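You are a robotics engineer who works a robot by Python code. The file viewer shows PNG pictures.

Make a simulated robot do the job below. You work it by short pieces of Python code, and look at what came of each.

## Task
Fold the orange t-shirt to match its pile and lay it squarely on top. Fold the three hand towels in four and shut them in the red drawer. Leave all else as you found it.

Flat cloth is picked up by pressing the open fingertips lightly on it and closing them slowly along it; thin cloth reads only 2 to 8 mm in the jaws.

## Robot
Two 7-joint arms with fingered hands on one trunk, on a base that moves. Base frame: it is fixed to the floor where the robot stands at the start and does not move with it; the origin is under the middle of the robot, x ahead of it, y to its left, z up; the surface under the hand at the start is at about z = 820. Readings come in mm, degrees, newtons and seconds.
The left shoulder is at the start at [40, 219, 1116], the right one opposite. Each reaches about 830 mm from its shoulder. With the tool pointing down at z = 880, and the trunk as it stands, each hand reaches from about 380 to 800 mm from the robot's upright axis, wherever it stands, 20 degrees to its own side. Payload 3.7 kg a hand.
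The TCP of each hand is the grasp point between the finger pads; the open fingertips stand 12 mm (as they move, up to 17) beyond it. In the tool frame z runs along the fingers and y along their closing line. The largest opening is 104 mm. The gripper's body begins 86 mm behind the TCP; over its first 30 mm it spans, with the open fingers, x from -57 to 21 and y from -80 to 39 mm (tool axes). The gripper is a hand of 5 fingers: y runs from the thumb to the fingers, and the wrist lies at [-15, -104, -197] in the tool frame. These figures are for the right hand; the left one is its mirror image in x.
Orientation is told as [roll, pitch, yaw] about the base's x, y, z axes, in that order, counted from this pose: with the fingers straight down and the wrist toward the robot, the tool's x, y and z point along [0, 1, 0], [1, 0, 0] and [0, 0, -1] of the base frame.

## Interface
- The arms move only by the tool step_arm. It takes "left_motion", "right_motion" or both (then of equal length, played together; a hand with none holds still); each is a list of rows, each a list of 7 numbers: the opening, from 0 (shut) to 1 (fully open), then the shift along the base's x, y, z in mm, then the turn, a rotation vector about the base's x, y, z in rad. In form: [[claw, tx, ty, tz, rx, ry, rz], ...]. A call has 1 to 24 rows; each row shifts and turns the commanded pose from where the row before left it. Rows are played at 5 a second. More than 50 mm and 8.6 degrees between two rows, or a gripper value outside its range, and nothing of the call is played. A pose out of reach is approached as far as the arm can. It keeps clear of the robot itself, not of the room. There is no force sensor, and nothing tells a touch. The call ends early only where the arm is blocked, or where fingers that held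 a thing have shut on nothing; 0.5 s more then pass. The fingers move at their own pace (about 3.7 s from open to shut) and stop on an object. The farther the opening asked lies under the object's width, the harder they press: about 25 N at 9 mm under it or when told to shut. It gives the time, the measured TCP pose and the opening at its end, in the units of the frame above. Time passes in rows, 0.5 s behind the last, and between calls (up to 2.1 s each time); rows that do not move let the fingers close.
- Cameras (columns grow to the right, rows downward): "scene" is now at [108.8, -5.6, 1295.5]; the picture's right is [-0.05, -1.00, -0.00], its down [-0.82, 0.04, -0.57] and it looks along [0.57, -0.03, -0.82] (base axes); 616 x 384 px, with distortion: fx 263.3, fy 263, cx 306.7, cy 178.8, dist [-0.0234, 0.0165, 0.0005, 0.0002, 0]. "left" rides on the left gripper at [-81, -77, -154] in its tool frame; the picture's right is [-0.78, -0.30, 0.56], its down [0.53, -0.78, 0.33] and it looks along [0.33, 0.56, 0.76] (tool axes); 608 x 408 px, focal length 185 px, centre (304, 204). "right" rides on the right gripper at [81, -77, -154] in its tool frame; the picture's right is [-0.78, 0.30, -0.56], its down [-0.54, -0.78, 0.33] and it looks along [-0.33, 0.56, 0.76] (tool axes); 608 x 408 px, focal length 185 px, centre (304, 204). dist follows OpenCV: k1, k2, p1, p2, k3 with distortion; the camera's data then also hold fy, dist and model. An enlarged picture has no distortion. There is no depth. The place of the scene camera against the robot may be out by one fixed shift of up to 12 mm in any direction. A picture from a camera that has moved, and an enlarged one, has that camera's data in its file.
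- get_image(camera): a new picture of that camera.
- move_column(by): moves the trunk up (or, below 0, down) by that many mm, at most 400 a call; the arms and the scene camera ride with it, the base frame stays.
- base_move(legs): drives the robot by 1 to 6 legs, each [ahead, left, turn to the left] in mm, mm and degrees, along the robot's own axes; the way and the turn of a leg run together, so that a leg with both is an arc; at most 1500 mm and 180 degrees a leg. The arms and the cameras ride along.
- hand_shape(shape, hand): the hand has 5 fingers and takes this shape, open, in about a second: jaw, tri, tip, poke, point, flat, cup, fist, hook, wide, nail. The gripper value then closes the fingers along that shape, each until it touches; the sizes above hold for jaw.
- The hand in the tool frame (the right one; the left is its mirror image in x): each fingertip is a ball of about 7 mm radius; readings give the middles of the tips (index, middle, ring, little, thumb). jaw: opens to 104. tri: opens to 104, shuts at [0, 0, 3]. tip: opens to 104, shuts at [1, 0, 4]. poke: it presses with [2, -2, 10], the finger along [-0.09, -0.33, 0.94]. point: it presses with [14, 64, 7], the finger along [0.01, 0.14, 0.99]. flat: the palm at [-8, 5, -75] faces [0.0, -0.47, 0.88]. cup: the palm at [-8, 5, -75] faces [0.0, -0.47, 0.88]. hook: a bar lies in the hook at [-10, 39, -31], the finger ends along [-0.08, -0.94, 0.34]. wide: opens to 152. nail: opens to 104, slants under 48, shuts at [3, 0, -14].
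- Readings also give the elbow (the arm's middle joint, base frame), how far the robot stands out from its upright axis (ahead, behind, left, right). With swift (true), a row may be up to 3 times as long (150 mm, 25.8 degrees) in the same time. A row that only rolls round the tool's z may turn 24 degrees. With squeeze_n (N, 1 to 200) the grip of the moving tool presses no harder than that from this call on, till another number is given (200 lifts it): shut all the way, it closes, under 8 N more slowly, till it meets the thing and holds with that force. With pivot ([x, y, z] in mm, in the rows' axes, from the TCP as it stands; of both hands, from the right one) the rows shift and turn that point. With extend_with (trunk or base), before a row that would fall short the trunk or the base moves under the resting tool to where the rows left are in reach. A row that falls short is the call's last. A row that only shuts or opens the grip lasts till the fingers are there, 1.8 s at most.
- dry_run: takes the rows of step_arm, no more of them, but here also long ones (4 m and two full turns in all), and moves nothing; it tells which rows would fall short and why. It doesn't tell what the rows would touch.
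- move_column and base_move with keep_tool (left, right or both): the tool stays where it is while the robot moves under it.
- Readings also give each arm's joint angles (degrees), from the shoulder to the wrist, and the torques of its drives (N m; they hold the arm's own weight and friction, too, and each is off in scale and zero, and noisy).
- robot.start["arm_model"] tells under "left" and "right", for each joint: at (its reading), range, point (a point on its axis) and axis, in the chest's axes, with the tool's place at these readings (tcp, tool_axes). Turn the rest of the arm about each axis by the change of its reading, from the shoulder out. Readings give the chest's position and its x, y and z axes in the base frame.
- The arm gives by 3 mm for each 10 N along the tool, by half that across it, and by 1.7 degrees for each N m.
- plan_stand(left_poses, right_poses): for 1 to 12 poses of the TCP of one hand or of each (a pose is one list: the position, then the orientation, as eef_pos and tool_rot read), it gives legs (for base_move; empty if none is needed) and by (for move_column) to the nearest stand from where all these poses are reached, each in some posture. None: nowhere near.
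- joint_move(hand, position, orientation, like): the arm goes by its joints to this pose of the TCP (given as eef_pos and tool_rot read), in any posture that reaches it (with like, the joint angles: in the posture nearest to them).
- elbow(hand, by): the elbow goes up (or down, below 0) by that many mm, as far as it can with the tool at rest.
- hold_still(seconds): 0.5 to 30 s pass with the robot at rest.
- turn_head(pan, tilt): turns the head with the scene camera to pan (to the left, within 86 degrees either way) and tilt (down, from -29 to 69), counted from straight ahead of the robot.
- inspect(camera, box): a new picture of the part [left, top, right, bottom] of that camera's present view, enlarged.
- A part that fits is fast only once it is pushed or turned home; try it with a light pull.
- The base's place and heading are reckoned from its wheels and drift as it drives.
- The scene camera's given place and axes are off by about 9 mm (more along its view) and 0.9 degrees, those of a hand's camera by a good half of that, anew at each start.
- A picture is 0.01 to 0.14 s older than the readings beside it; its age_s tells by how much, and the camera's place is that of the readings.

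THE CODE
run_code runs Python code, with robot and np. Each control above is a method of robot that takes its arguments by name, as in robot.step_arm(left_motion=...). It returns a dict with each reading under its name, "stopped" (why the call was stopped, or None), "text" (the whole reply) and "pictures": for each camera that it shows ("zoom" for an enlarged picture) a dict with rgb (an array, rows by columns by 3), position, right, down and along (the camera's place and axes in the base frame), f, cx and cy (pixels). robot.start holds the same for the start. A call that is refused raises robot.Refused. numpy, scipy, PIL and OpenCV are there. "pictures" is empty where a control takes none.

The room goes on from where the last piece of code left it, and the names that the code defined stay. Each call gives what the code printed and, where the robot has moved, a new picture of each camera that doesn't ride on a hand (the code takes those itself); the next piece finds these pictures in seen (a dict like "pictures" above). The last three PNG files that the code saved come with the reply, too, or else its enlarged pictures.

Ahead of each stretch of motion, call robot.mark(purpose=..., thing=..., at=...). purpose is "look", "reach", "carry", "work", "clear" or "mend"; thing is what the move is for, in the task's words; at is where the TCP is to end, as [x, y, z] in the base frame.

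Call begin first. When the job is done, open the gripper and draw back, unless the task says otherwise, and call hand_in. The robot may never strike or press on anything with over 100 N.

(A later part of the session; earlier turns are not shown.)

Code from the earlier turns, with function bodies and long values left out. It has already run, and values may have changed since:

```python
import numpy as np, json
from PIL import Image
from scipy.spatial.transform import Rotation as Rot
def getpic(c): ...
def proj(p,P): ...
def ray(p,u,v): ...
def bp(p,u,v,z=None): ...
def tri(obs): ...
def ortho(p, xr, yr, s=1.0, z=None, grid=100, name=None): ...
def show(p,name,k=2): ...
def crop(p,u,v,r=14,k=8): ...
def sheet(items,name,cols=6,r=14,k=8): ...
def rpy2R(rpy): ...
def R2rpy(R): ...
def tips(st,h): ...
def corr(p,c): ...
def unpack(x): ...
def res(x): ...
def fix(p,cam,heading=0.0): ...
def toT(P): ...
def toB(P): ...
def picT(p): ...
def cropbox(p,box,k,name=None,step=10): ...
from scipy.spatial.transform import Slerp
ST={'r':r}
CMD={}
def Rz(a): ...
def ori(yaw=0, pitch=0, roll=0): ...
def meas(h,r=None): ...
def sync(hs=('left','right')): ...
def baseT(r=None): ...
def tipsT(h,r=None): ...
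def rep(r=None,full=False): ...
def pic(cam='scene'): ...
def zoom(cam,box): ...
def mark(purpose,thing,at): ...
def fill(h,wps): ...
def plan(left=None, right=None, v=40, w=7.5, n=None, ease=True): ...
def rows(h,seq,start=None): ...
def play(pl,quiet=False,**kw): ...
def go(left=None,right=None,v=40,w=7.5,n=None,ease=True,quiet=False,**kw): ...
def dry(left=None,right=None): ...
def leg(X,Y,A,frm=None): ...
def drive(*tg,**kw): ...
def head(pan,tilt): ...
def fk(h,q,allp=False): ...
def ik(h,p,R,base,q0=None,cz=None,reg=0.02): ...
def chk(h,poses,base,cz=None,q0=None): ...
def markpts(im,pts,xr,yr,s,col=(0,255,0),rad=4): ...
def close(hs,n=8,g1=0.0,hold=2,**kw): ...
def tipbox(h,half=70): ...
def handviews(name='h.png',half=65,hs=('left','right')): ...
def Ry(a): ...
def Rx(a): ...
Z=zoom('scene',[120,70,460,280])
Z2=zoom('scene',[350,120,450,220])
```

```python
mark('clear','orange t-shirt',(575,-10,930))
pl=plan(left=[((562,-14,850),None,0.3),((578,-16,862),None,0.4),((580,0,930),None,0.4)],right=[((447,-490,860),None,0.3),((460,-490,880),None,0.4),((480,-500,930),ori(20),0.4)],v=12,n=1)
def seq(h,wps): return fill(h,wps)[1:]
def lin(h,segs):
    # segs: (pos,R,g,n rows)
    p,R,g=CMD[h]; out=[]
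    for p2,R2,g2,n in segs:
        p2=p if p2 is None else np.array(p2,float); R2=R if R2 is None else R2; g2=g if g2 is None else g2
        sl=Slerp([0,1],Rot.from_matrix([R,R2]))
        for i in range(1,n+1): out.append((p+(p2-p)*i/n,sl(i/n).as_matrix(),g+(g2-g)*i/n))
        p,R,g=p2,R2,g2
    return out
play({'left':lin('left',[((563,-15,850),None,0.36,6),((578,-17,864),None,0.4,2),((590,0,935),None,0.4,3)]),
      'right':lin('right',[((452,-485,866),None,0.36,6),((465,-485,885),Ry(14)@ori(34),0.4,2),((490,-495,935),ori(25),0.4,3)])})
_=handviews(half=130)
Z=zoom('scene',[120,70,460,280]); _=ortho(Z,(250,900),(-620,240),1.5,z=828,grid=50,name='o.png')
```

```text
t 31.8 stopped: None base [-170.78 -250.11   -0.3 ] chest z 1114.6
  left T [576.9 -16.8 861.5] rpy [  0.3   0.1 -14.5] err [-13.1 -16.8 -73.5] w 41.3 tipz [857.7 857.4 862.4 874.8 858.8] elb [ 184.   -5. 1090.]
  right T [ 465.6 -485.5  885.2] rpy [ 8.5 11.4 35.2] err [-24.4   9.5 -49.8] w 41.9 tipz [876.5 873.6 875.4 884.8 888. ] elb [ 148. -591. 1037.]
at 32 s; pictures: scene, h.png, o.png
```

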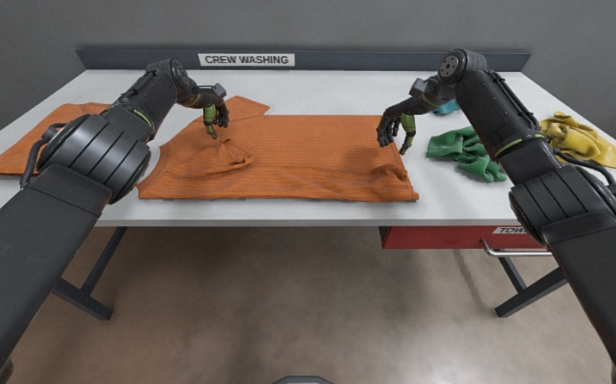

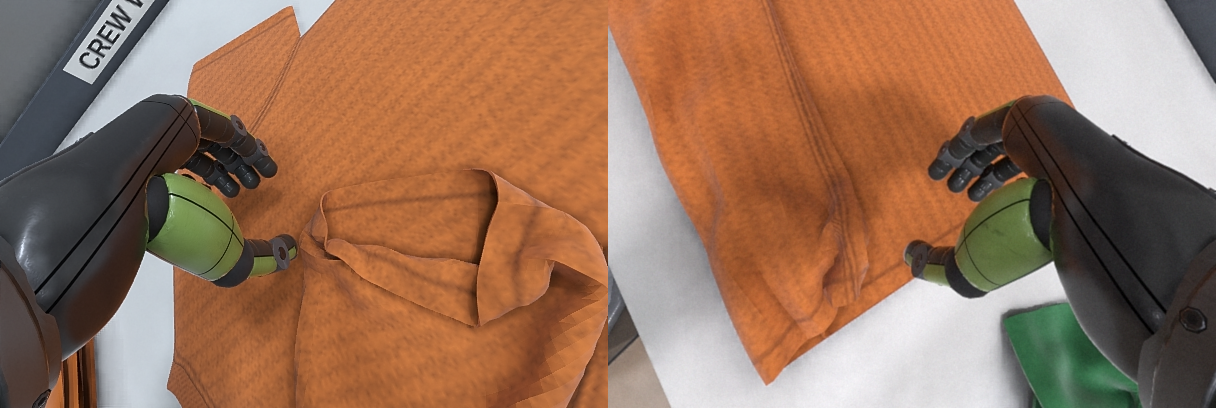

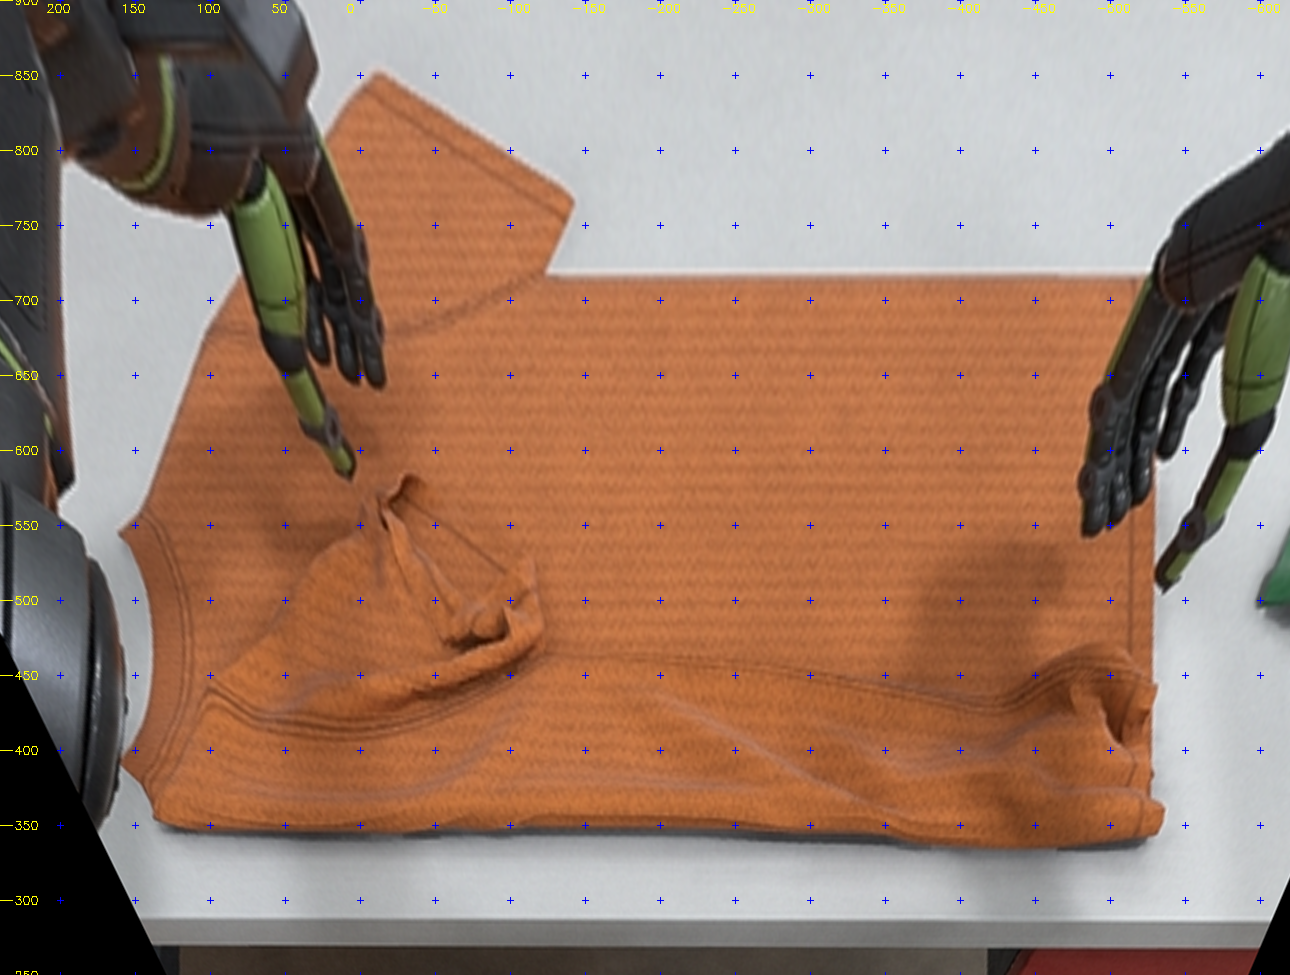

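```python
print(ST['r']['text'][:900]); print([k for k in ST['r']])
sync()
R=pic('right');L=pic('left')
a=zoom('right',[130,150,330,330]); b=zoom('scene',[340,140,440,215]); 
c=zoom('scene',[170,115,270,190]); d=zoom('left',[290,150,530,330])
Image.fromarray(np.vstack([np.hstack([a['rgb'][:385,:608],b['rgb'][:,:608]]),np.hstack([d['rgb'][:385,:608],c['rgb'][:,:608]])])).save('z.png')
```

```text
clock: 31.8
left_eef_pos: [557.1, 150.6, 861.5]
left_tool_rot: [0.3, 0.1, 2.3]
left_grip_width: 41.3
left_shape: jaw
left_fingertips: [[-6.0, 27.6, 3.7], [11.0, 27.9, 4.1], [27.3, 29.0, -0.8], [42.7, 31.1, -13.1], [0.5, -29.1, 2.8]]
left_joint angles: [83.0, 7.6, -48.7, 6.3, 61.7, -51.9, -21.7]
left_joint torques: [20.7, 0.58, 0.66, 3.75, 0.03, 0.72, 0.08]
left_elbow: [177.9, 48.1, 1089.9]
left hand out of reach, approached as far as the arm can: row 8 (row 8: the arm is stretched; short by 4.0 mm and 0.0 degrees)
right_eef_pos: [586.1, -330.2, 885.2]
right_tool_rot: [8.5, 11.4, 52.0]
right_grip_width: 41.9
right_shape: jaw
right_fingertips: [[5.8, 28.1, 4.1], [-10.9, 28.6, 4.5], [-27.5, 29.3, 0.0], [-43.0, 29.3, -12.0], [-0.2, -28.6, 2.9]]
right_joint angles: [71.8, 24.8, -43.0, 47.0, 67.3, -83.6, -20.8]
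right_joint torques: [19.96, 0.83, 3.56, 3.67, 0.42, 0.37, -0.03]
right_elbow: [312
['stopped', 'text', 'clock', 'left_eef_pos', 'left_tool_rot', 'left_grip_width', 'left_shape', 'left_fingertips', 'left_joint angles', 'left_joint torques', 'left_elbow', 'left hand out of reach, approached as far as the arm can', 'right_eef_pos', 'right_tool_rot', 'right_grip_width', 'right_shape', 'right_fingertips', 'right_joint angles', 'right_joint torques', 'right_elbow', "left joints allow a turn about the tool's z of", "right joints allow a turn about the tool's z of", 'trunk travel left (down, up)', 'robot x, y, heading', 'stands out', 'chest position', 'chest axes', 'head pan, tilt', 'pictures']
at 32 s; pictures: z.png
```

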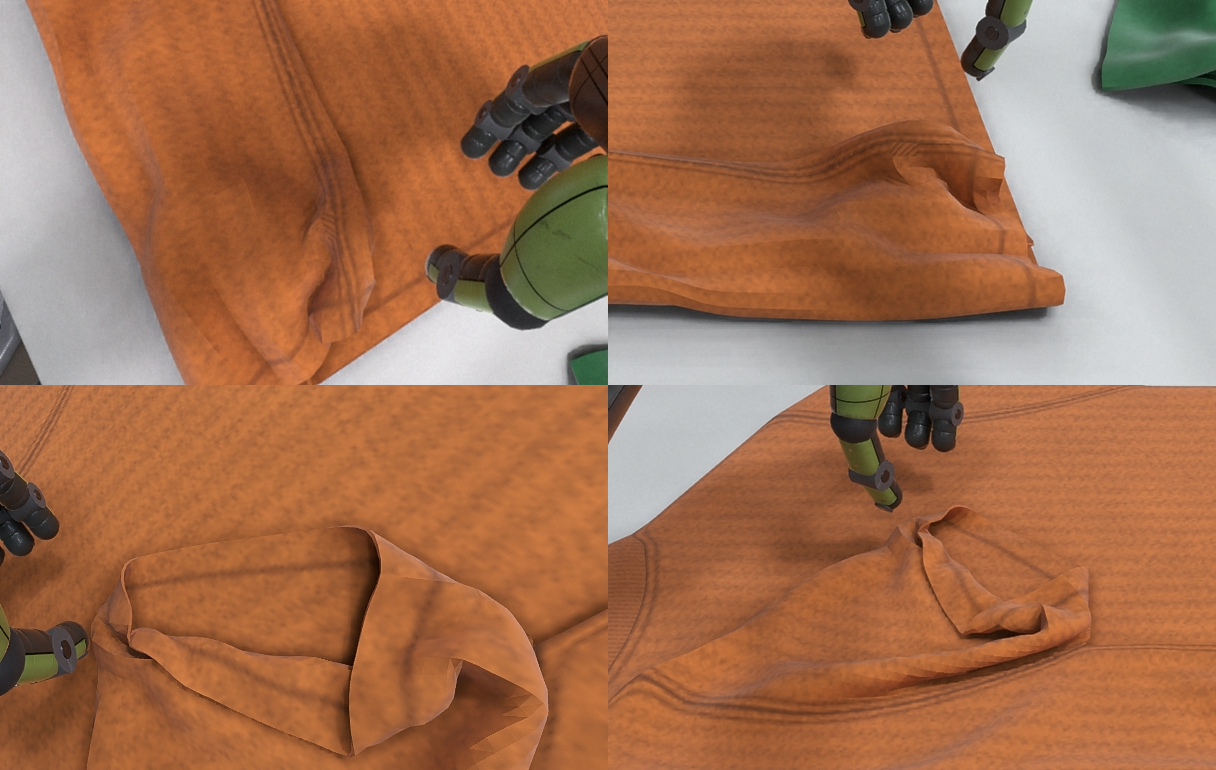

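```python
def play(pl,quiet=False,**kw):
    N=len(next(iter(pl.values()))); k=int(np.ceil(N/24)); m=int(np.ceil(N/k))
    for i in range(0,N,m):
        a={h+'_motion':rows(h,s[i:i+m]) for h,s in pl.items()}
        r=robot.step_arm(**a,**kw); ST['r']=r
        for h,s in pl.items(): CMD[h]=list(s[min(i+m,N)-1])
        known=('stopped','text','clock','pictures','trunk travel left (down, up)','robot x, y, heading','stands out','chest position','chest axes','head pan, tilt')
        odd={k_:v for k_,v in r.items() if k_ not in known and not k_.startswith(('left_','right_')) and 'joints allow a turn' not in k_}
        if odd: print('NOTE',odd)
        if r['stopped'] or any('out of reach' in k_ for k_ in odd) or any(np.linalg.norm(meas(h)[0]-CMD[h][0])>15 for h in pl):
            print('STOPPED',r['stopped'],'| chunk',i,'of',N); rep(); sync(); return False
    if not quiet: rep()
    return True
mark('reach','orange t-shirt: far sleeve tip and hem corner',(818,-22,850))
drive((105,-250,0))
head(0,55)
S=pic(); _=ortho(S,(250,950),(-620,240),1.5,z=823,grid=50,name='o.png')
L=pic('left');R=pic('right')
b=markpts(ortho(L,(700,920),(-150,70),3,z=823,grid=50),tipsT('left'),(700,920),(-150,70),3,rad=20)
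c=markpts(ortho(R,(600,820),(-620,-400),3,z=823,grid=50),tipsT('right'),(600,820),(-620,-400),3,rad=20)
Image.fromarray(np.hstack([b,c])).save('o2.png')
```

```text
t 34.7 stopped: None base [ 102.74 -252.37    0.  ] chest z 1114.6
  left T [850.6 -15.4 861.5] rpy [  0.4   0.2 -14.2] err [0. 0. 0.] w 41.4 tipz [857.7 857.4 862.4 874.8 858.8] elb [ 458.   -4. 1089.]
  right T [ 740.4 -484.7  885.6] rpy [ 8.5 11.4 35.4] err [0. 0. 0.] w 42.0 tipz [876.9 874.  875.8 885.2 888.4] elb [ 424. -591. 1037.]
at 36 s; pictures: scene, o.png, o2.png
```

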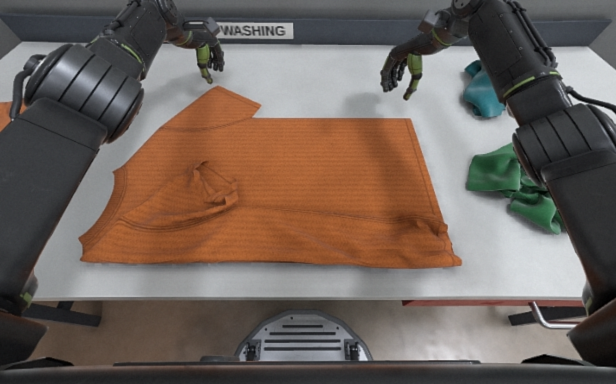

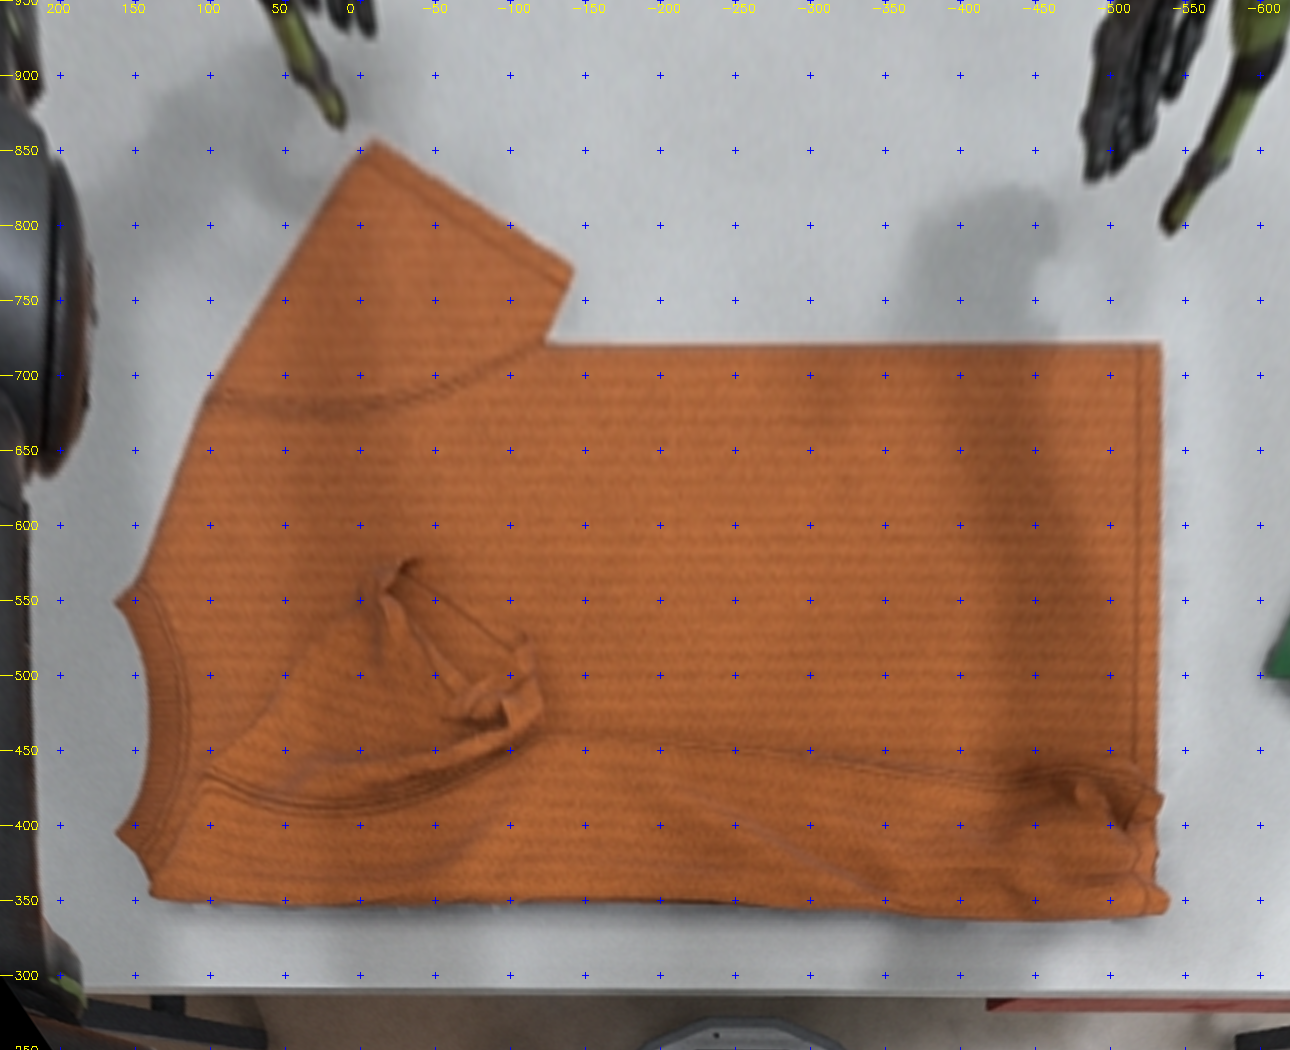

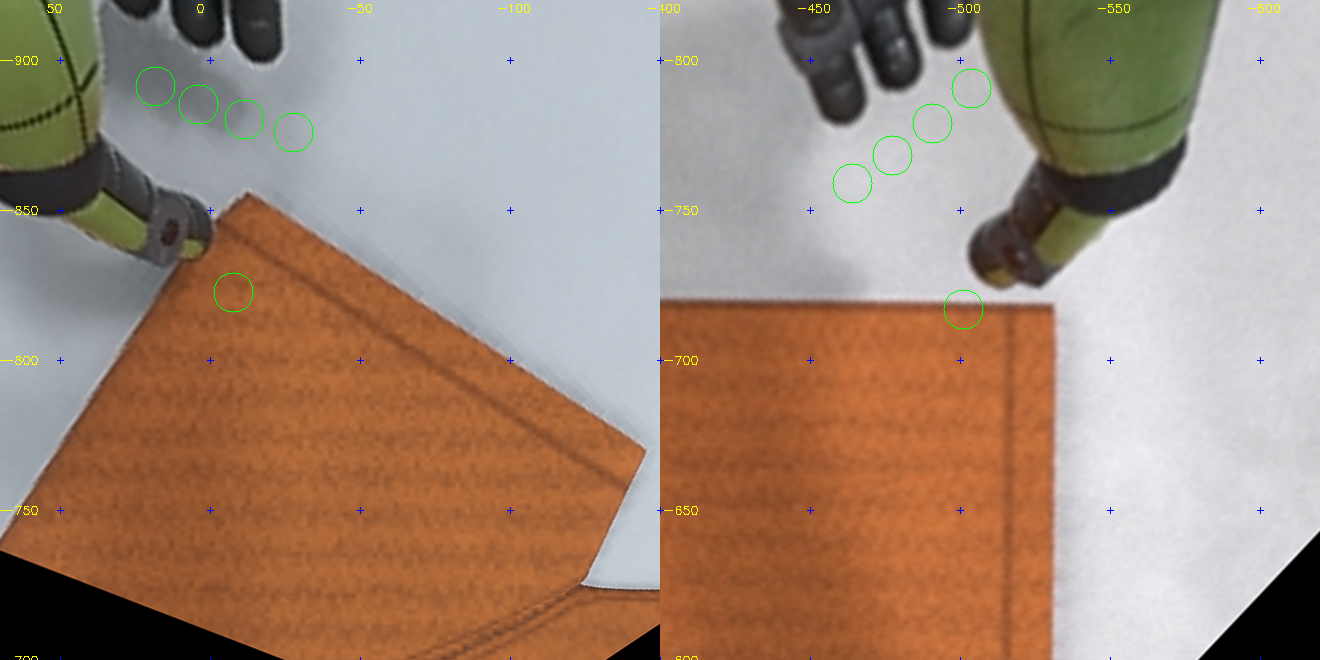

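```python
go(left=[((822,-22,853),ori(2),0.4),((812,-24,842),ori(10),0.4)],right=[((700,-502,858),ori(39),0.36),((690,-506,842),ori(40),0.35)],v=22,quiet=True); rep(full=True)
go(left=[((812,-24,831),)],right=[((690,-506,829),)],n=2,quiet=True); rep(full=True)
```

```text
t 37.3 stopped: None base [ 102.74 -252.37    0.  ] chest z 1113.9
  left T [809.4 -23.4 842.1] rpy [ 0.  -0.3  9.9] err [-2.6  0.6  0.1] w 41.4 tipz [838.5 838.1 843.1 855.4 839.1] elb [ 427.   77. 1019.]
    q [69.3, 23.1, -58.4, 54.0, 39.1, -65.5, 37.6] tq [19.89, 0.52, 4.6, 2.34, -0.42, 0.66, 0.03] tips [[-6.0, 27.6, 3.7], [11.0, 27.9, 4.1], [27.3, 29.0, -0.8], [42.7, 31.1, -13.1], [0.5, -29.1, 2.8]]
  right T [ 689.5 -505.9  841.9] rpy [-0.3  0.  40. ] err [-0.5  0.1 -0.1] w 36.8 tipz [838.  838.3 841.8 853.7 839. ] elb [ 343. -668.  970.]
    q [50.9, 40.8, -37.5, 80.1, 68.2, -70.9, -19.8] tq [15.51, 4.74, 4.94, 3.95, 0.29, 0.69, 0.06] tips [[5.6, 25.0, 3.9], [-11.5, 25.9, 3.7], [-28.1, 26.4, 0.2], [-43.0, 29.0, -11.6], [0.3, -25.7, 2.9]]
t 38.1 stopped: None base [ 102.74 -252.37    0.  ] chest z 1114.1
  left T [809.1 -24.5 833.2] rpy [-0.2 -0.4  9.8] err [-2.9 -0.5  2.2] w 41.8 tipz [829.7 829.3 834.1 846.4 830.2] elb [ 425.   75. 1014.]
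    q [68.4, 22.7, -58.4, 53.2, 38.7, -64.2, 37.6] tq [17.53, 0.67, 3.6, 1.53, -0.28, 0.31, -0.03] tips [[-6.0, 27.6, 3.7], [11.0, 27.9, 4.1], [27.3, 29.0, -0.8], [42.7, 31.1, -13.1], [0.5, -29.1, 2.8]]
  right T [ 689.1 -505.8  831.5] rpy [-0.3 -0.1 39.9] err [-0.9  0.2  2.5] w 37.0 tipz [827.6 827.9 831.5 843.4 828.6] elb [ 342. -666.  967.]
    q [50.0, 40.4, -37.6, 79.3, 67.9, -69.6, -20.6] tq [14.43, 3.78, 3.53, 2.9, 0.19, 0.34, -0.05] tips [[5.6, 25.0, 3.9], [-11.5, 25.9, 3.7], [-28.1, 26.4, 0.2], [-43.0, 29.0, -11.6], [0.3, -25.7, 2.9]]
at 38 s; pictures: scene
```

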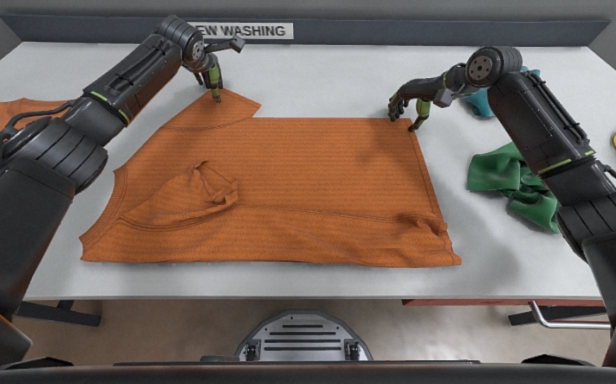

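```python
mark('work','orange t-shirt: pinch far side',(812,-24,831))
close(['left','right'],n=9,hold=3,squeeze_n=10); rep(full=True); _=handviews()
```

```text
t 41.3 stopped: None base [ 102.74 -252.37    0.  ] chest z 1114.0
  left T [808.7 -24.8 832.4] rpy [-0.1 -0.3  9.8] err [-3.3 -0.8  1.4] w 5.0 tipz [829.2 830.5 832.2 844.7 831.3] elb [ 425.   74. 1014.]
    q [68.4, 22.7, -58.4, 53.1, 38.7, -64.2, 37.6] tq [17.52, 0.89, 3.6, 2.13, -0.42, 0.36, -0.02] tips [[-6.8, 6.6, 3.2], [11.2, 6.1, 1.9], [26.9, 4.9, 0.2], [43.6, 8.4, -12.3], [1.5, -1.4, 1.1]]
  right T [ 689.6 -506.1  830.3] rpy [-0.3 -0.1 40. ] err [-0.4 -0.1  1.3] w 10.3 tipz [827.4 827.1 830.2 842.3 830.8] elb [ 341. -666.  966.]
    q [49.9, 40.4, -37.6, 79.2, 67.9, -69.5, -20.7] tq [14.43, 4.39, 4.05, 2.78, 0.09, 0.3, -0.03] tips [[6.1, 9.5, 2.9], [-10.9, 11.7, 3.3], [-27.0, 7.6, 0.3], [-43.2, 9.5, -11.8], [0.9, -5.2, -0.5]]
at 41 s; pictures: scene, h.png
```

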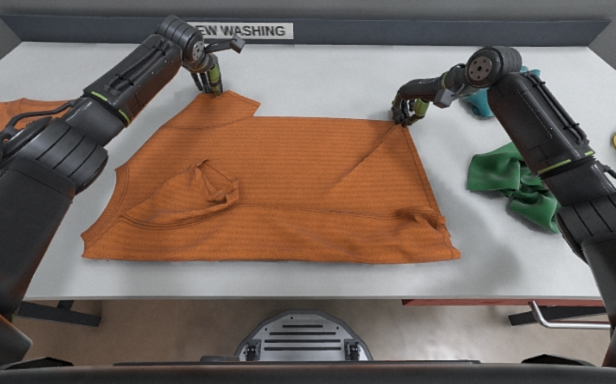

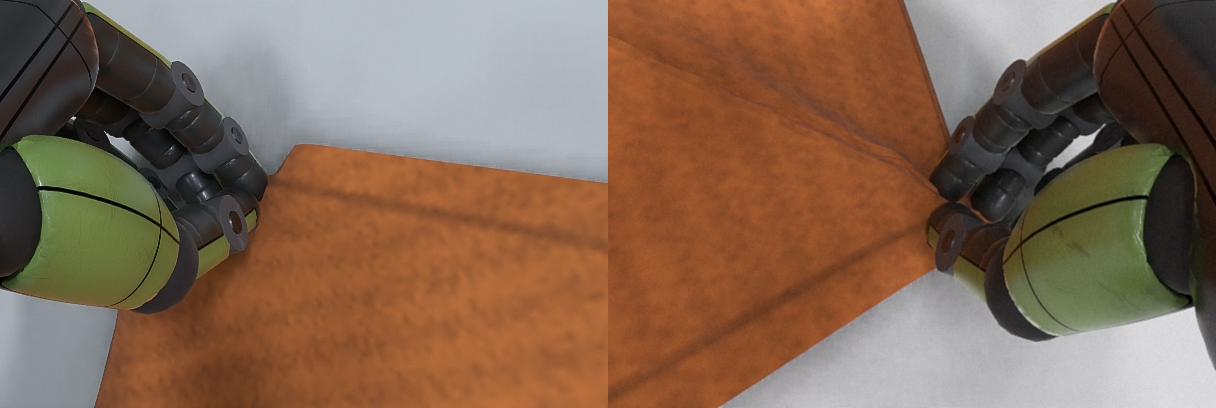

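```python
_=handviews(half=32)
a=zoom('scene',[165,65,270,130]); b=zoom('scene',[355,85,460,150]); Image.fromarray(np.hstack([a['rgb'],b['rgb']])).save('z.png')
S=pic(); _=ortho(S,(250,950),(-620,240),1.5,z=823,grid=50,name='o.png')
```

```text
at 42 s; pictures: h.png, z.png, o.png
```

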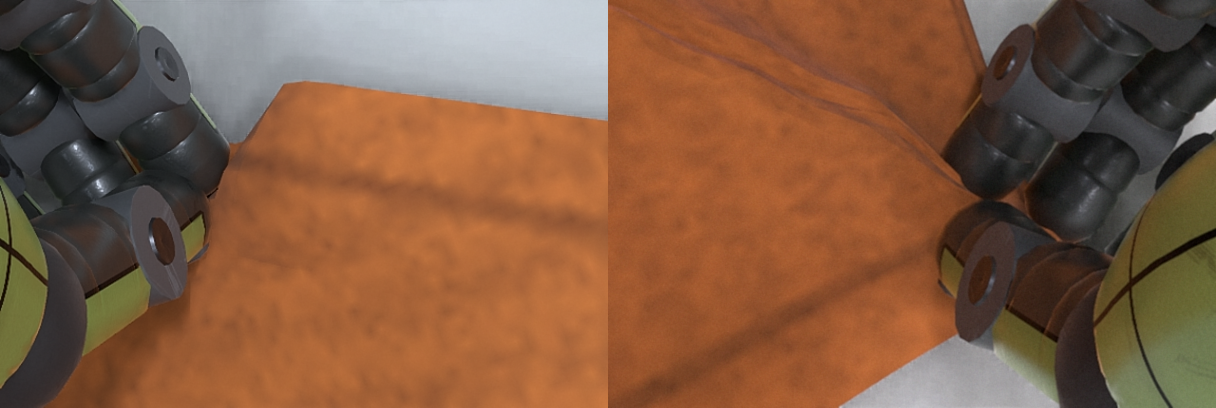

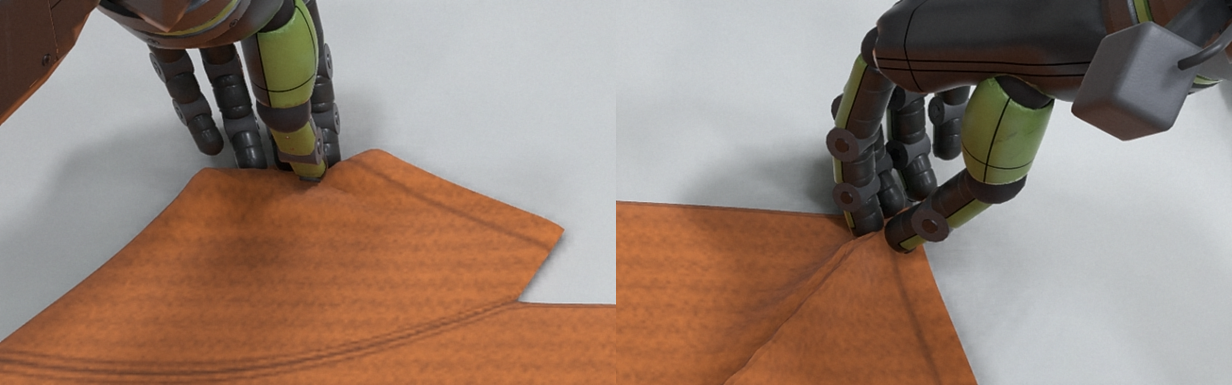

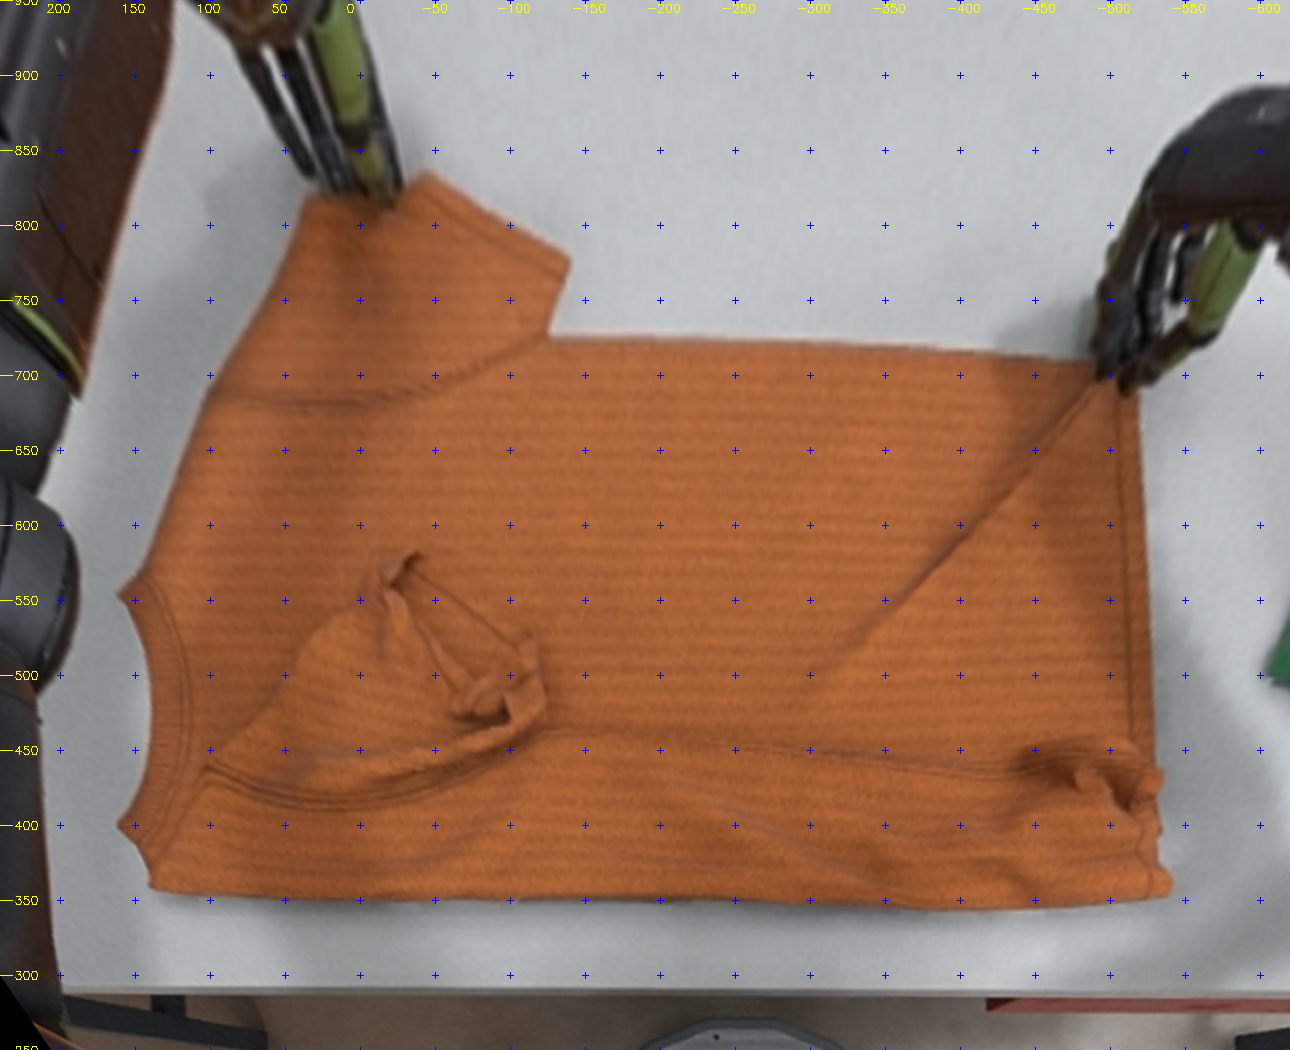

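```python
mark('work','orange t-shirt: fold far side in',(470,-15,855))
play({'left':lin('left',[((812,-24,835),None,None,2),((806,-24,865),None,None,4)]),'right':lin('right',[((690,-506,833),None,None,2),((683,-507,858),None,None,4)])},quiet=True); rep(full=True)
_=handviews(half=60)
a=zoom('scene',[165,55,270,120]); b=zoom('scene',[355,75,460,140]); Image.fromarray(np.hstack([a['rgb'],b['rgb']])).save('z.png')
```

```text
NOTE {'stopped in row 6 (left hand)': 'the held thing left the tool; the commanded pose is now the measured one'}
STOPPED stopped in row 6 (left hand): the held thing left the tool; the commanded pose is now the measured one | chunk 0 of 6
t 43.2 stopped: stopped in row 6 (left hand): the held thing left the tool; the commanded pose is now the measured one base [ 102.74 -252.37    0.  ] chest z 1114.1
  left T [803.1 -24.1 865.5] rpy [-0.1 -0.3  9.8] err [-2.9 -0.1  0.5] w 0.0 tipz [861.8 861.9 864.7 877.6 863.4] elb [ 425.   85. 1025.]
  right T [ 682.5 -507.   857.9] rpy [-0.3  0.  39.9] err [-0.5 -0.  -0.1] w 8.6 tipz [854.9 854.1 858.3 870.6 857.2] elb [ 341. -673.  975.]
t 43.2 stopped: stopped in row 6 (left hand): the held thing left the tool; the commanded pose is now the measured one base [ 102.74 -252.37    0.  ] chest z 1114.1
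  left T [803.1 -24.1 865.5] rpy [-0.1 -0.3  9.8] err [0. 0. 0.] w 0.0 tipz [861.8 861.9 864.7 877.6 863.4] elb [ 425.   85. 1025.]
    q [70.2, 24.5, -57.3, 57.9, 39.4, -69.2, 38.1] tq [19.45, 0.63, 4.63, 2.37, -0.46, 0.69, 0.0] tips [[-5.1, 5.3, 3.7], [11.4, 3.1, 3.6], [27.1, 4.0, 0.8], [41.7, 4.5, -12.1], [-0.3, -4.4, 2.1]]
  right T [ 682.5 -507.   857.9] rpy [-0.3  0.  39.9] err [0. 0. 0.] w 8.6 tipz [854.9 854.1 858.3 870.6 857.2] elb [ 341. -673.  975.]
    q [51.4, 42.0, -36.7, 82.6, 68.7, -72.8, -18.2] tq [16.31, 4.04, 5.01, 3.32, 0.26, 0.57, -0.01] tips [[5.0, 10.2, 3.0], [-10.8, 10.8, 3.9], [-27.3, 6.3, -0.3], [-42.6, 8.1, -12.5], [2.2, -4.8, 0.7]]
at 43 s; pictures: scene, h.png, z.png
```

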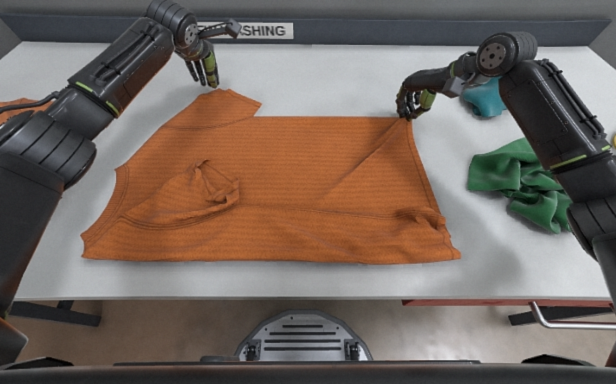

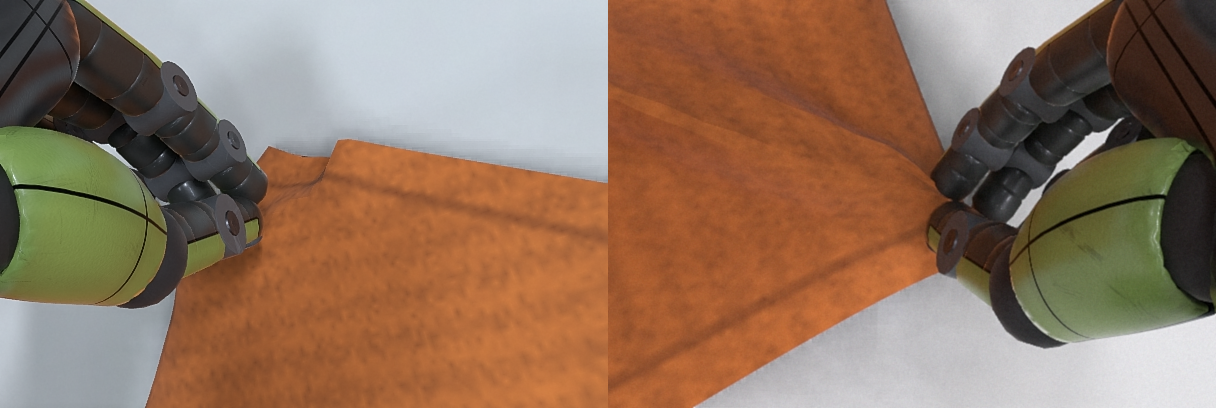

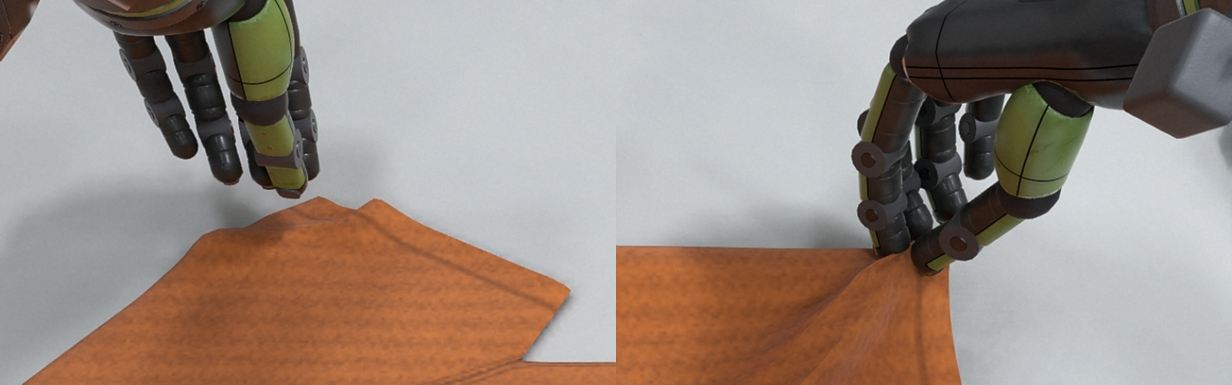

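```python
L=pic('left'); Z=zoom('scene',[140,60,290,160])
b=markpts(ortho(L,(660,900),(-160,120),2.5,z=824,grid=50),tipsT('left'),(660,900),(-160,120),2.5,rad=17)
c=markpts(ortho(Z,(660,900),(-160,120),2.5,z=824,grid=50),tipsT('left'),(660,900),(-160,120),2.5,rad=17)
Image.fromarray(np.hstack([b,c])).save('o2.png')
for yw in (10,-10,-30,-45): chk('left',[((790,-25,831),ori(yw))],baseT())
```

```text
left [790 -25 831] err 0.0 [ 66.  25. -58.  60.  38. -67.  41.] elb [ 414.   89. 1006.]
   left [790 -25 831] err 0.0 [ 66.  28. -55.  57.  52. -60.  13.] elb [ 409.  100. 1006.]
   left [790 -25 831] err 0.0 [ 66.  25. -48.  48.  65. -61. -20.] elb [ 415.   87. 1007.]
   left [790 -25 831] err 0.0 [ 69.  19. -40.  33.  70. -67. -46.] elb [ 430.   61. 1022.]
at 43 s; pictures: o2.png
```

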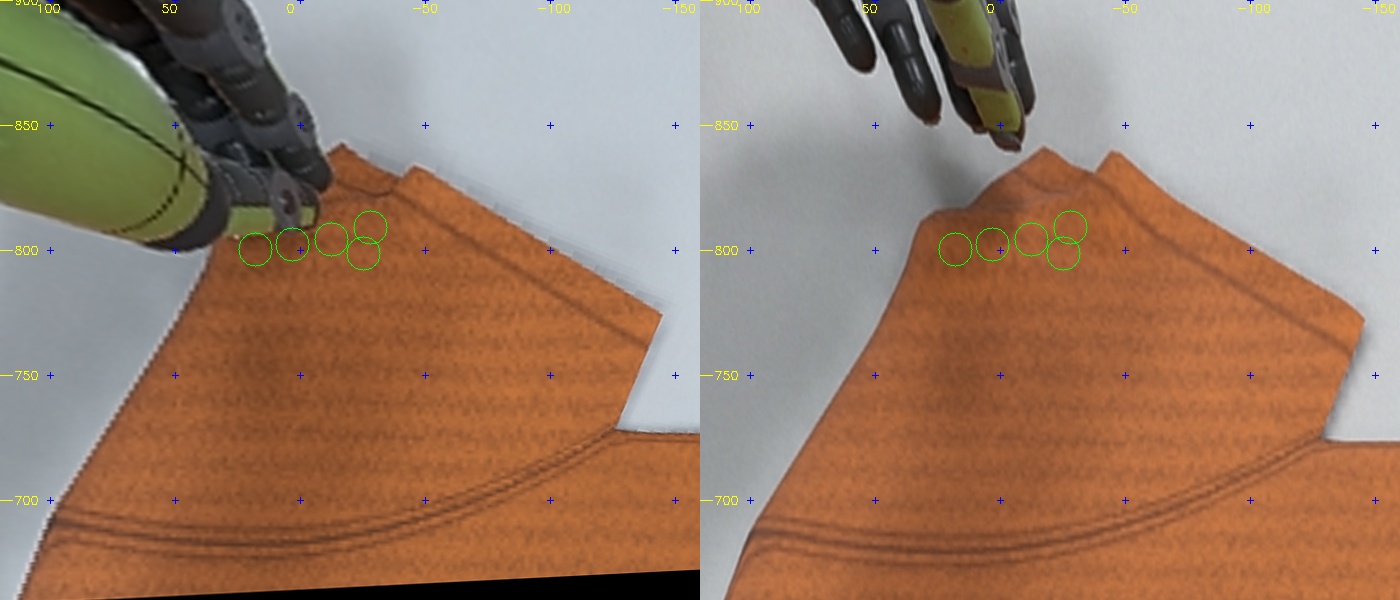

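```python
mark('mend','orange t-shirt: pinch far sleeve again',(792,-20,831))
play({'left':lin('left',[((795,-21,858),ori(-40),0.54,9),((792,-20,842),None,None,2)])},quiet=True,squeeze_n=15); rep(full=True)
go(left=[((793,-20,830),)],n=2,quiet=True); rep(full=True)
_=handviews(half=60,hs=('left',))
```

```text
t 46.1 stopped: None base [ 102.74 -252.37    0.  ] chest z 1114.1
  left T [792.8 -20.  842.5] rpy [ -0.1  -0.1 -39.9] err [0.8 0.  0.5] w 55.3 tipz [838.4 838.4 842.6 854.8 840.1] elb [ 427.   81. 1026.]
    q [70.0, 23.5, -47.7, 39.5, 73.4, -64.5, -36.5] tq [18.61, 2.18, 3.63, 3.33, 0.28, 0.72, 0.09] tips [[-5.5, 34.8, 4.2], [11.4, 34.5, 4.1], [28.5, 35.5, -0.1], [42.8, 38.0, -12.3], [-0.6, -36.0, 2.3]]
  right T [ 682.6 -506.8  857.6] rpy [-0.3  0.  40. ] err [ 0.2  0.2 -0.3] w 8.6 tipz [854.6 853.8 858.  870.3 856.9] elb [ 341. -673.  975.]
    q [51.4, 42.0, -36.8, 82.6, 68.7, -72.8, -18.2] tq [16.01, 4.8, 5.08, 3.28, 0.21, 0.64, 0.03] tips [[5.0, 10.2, 3.0], [-10.8, 10.8, 3.9], [-27.3, 6.3, -0.3], [-42.6, 8.1, -12.5], [2.2, -4.8, 0.7]]
t 46.8 stopped: None base [ 102.74 -252.37    0.  ] chest z 1114.1
  left T [793.  -19.8 832.1] rpy [ -0.1  -0.2 -39.9] err [0.  0.2 2.1] w 55.4 tipz [828.  828.1 832.3 844.5 829.7] elb [ 427.   78. 1022.]
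    q [69.4, 22.9, -47.4, 37.9, 73.5, -63.4, -37.9] tq [18.15, 0.81, 3.21, 2.64, 0.21, 0.55, 0.0] tips [[-5.5, 34.8, 4.2], [11.4, 34.5, 4.1], [28.5, 35.5, -0.1], [42.8, 38.0, -12.3], [-0.6, -36.0, 2.3]]
  right T [ 682.4 -507.   857.8] rpy [-0.3  0.  40. ] err [-0.1  0.  -0.1] w 8.6 tipz [854.8 854.  858.2 870.5 857.1] elb [ 341. -673.  975.]
    q [51.4, 42.0, -36.8, 82.6, 68.7, -72.8, -18.2] tq [15.81, 4.16, 4.96, 3.39, 0.22, 0.66, 0.02] tips [[5.0, 10.2, 3.0], [-10.8, 10.8, 3.9], [-27.3, 6.3, -0.3], [-42.6, 8.1, -12.5], [2.2, -4.8, 0.7]]
at 47 s; pictures: scene, h.png
```

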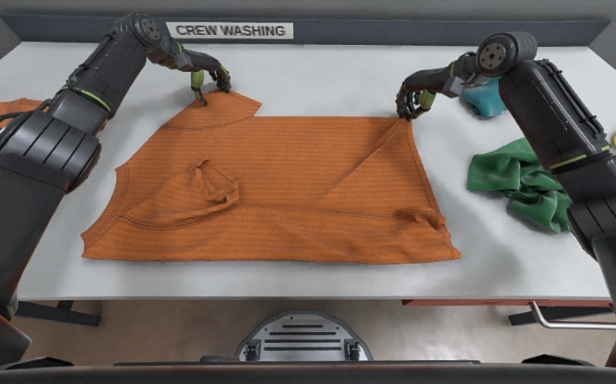

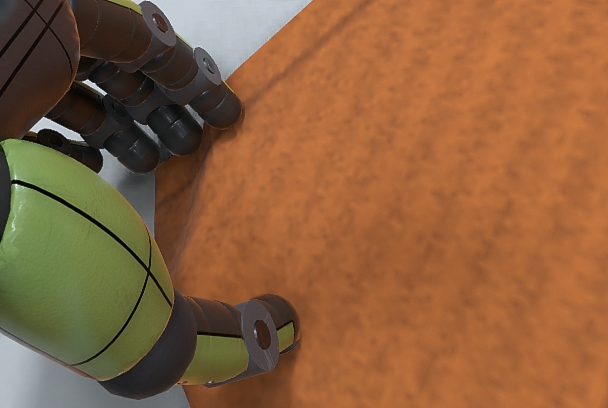

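```python
play({'left':lin('left',[((793,-20,829.3),ori(-40,-1.5),None,1),(None,None,0.0,12),(None,None,0.0,3)])},quiet=True); rep(full=True)
_=handviews(half=45,hs=('left',))
a=zoom('scene',[165,65,270,130]); show(a,'z.png',1)
```

```text
t 50.8 stopped: None base [ 102.74 -252.37    0.  ] chest z 1114.1
  left T [792.8 -19.2 831.6] rpy [  0.1  -1.4 -40. ] err [-0.2  0.8  2.3] w 11.3 tipz [828.5 828.8 832.  844.  831.2] elb [ 424.   82. 1018.]
    q [68.3, 23.8, -46.8, 39.8, 73.8, -62.5, -37.7] tq [17.31, 1.27, 2.64, 2.23, 0.04, 0.43, -0.02] tips [[-5.8, 12.9, 3.4], [10.6, 13.1, 3.1], [26.9, 11.0, -0.1], [43.0, 12.0, -12.0], [-2.5, -2.6, 0.3]]
  right T [ 682.4 -507.   857.8] rpy [-0.3  0.  40. ] err [-0.1  0.  -0.1] w 8.2 tipz [855.1 854.  858.2 870.5 857.1] elb [ 341. -673.  975.]
    q [51.5, 41.9, -36.8, 82.5, 68.7, -72.8, -18.3] tq [15.91, 4.04, 4.83, 3.41, 0.24, 0.65, 0.03] tips [[6.3, 9.6, 2.7], [-10.8, 10.8, 3.9], [-27.3, 6.3, -0.3], [-42.6, 8.1, -12.5], [2.2, -4.8, 0.7]]
at 51 s; pictures: scene, h.png, z.png
```

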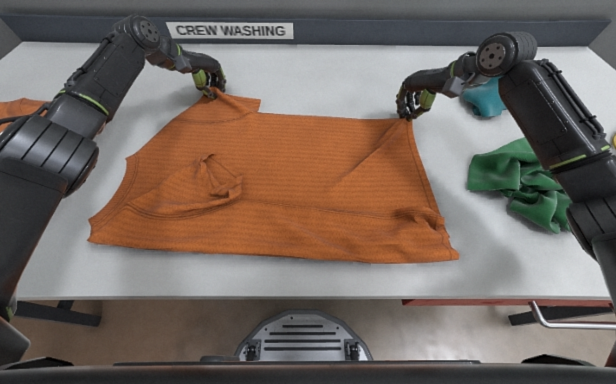

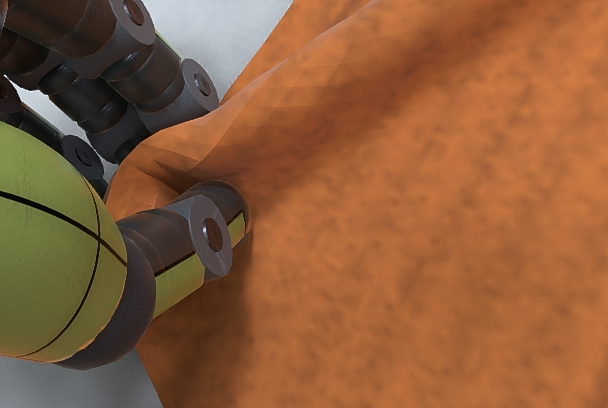

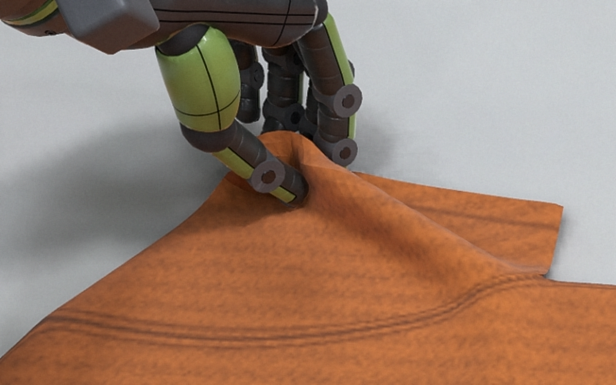

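```python
S=pic(); _=ortho(S,(250,950),(-620,240),1.5,z=824,grid=50,name='o.png')
```

```text
at 51 s; pictures: o.png
```

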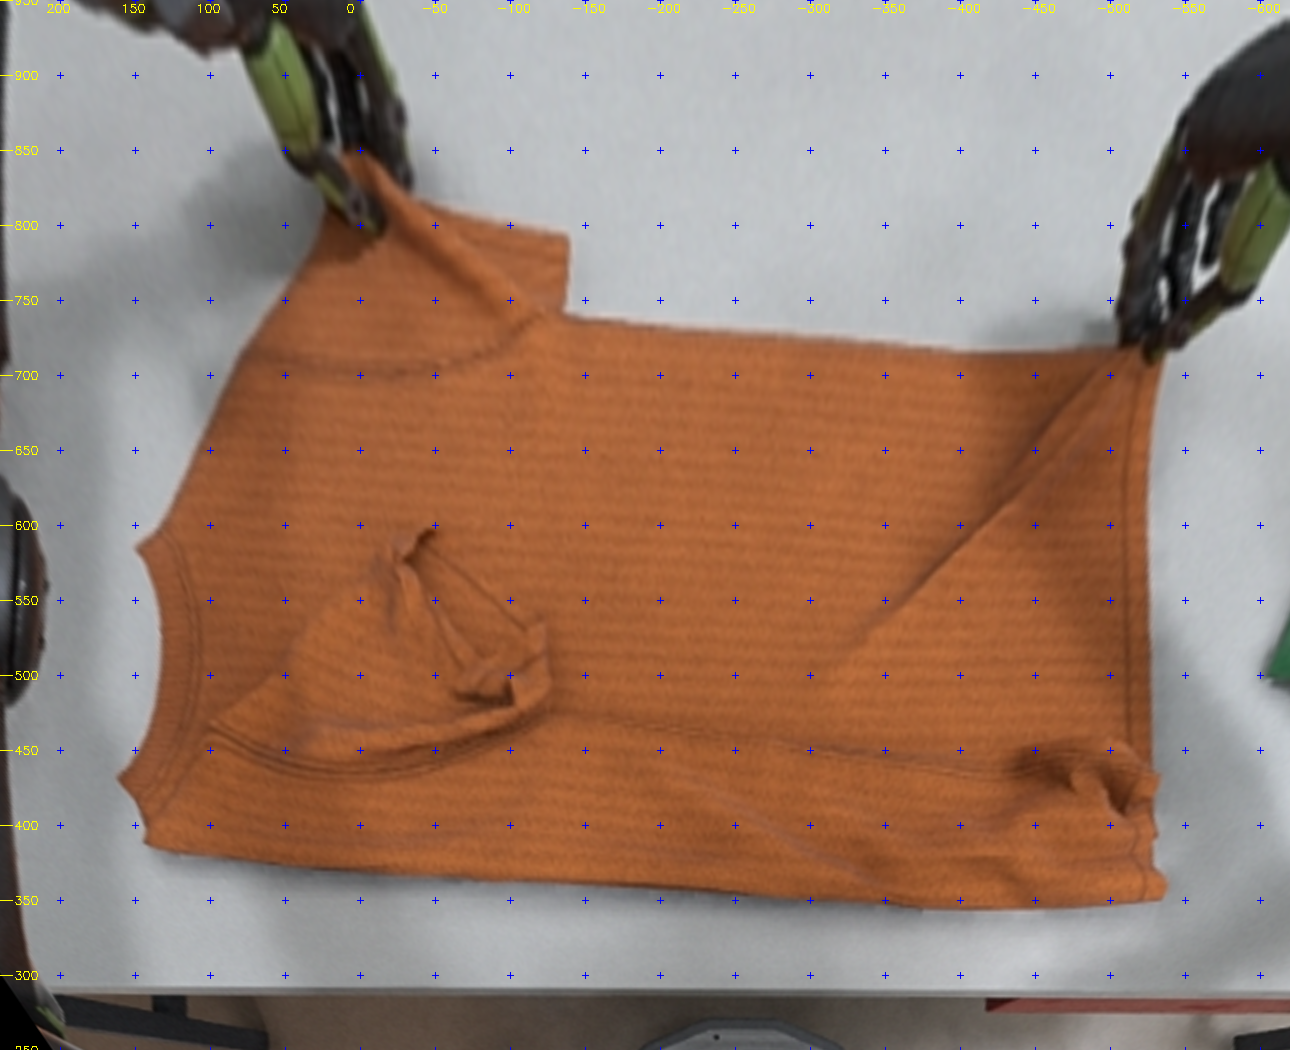

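```python
mark('work','orange t-shirt: fold far side in',(520,-6,858))
Lw=[];Rw=[]
for ph in (18,45,70,95,120,145):
    c,s_=np.cos(np.radians(ph)),np.sin(np.radians(ph))
    Lw.append(((648+(140 if ph<90 else 128)*c,-20+14*ph/145,834+0.94*132*s_),Ry(-22*ph/145)@ori(-40,-1.5)))
    Rw.append(((620+62*c,-507,852+0.85*56*s_),Ry(-22*ph/145)@ori(40)))
go(left=Lw,right=Rw,v=24)
_=handviews(half=130)
Z=zoom('scene',[60,60,500,310]); show(Z,'z.png'); _=ortho(Z,(250,900),(-620,240),1.5,z=826,grid=50,name='o.png')
```

```text
t 55.1 stopped: None base [ 102.74 -252.37    0.  ] chest z 1114.4
  left T [542.8  -5.2 905.8] rpy [ 14.6 -17.9 -42.3] err [-0.4  0.8  0.6] w 10.6 tipz [903.8 908.7 914.6 930.3 905.3] elb [ 189.  279. 1065.]
  right T [ 569.7 -506.3  879.3] rpy [-14.3 -16.6  42. ] err [ 0.5  0.7 -0. ] w 8.2 tipz [876.8 881.3 887.8 902.8 876.8] elb [ 197. -757.  993.]
at 55 s; pictures: scene, h.png, z.png, o.png
```

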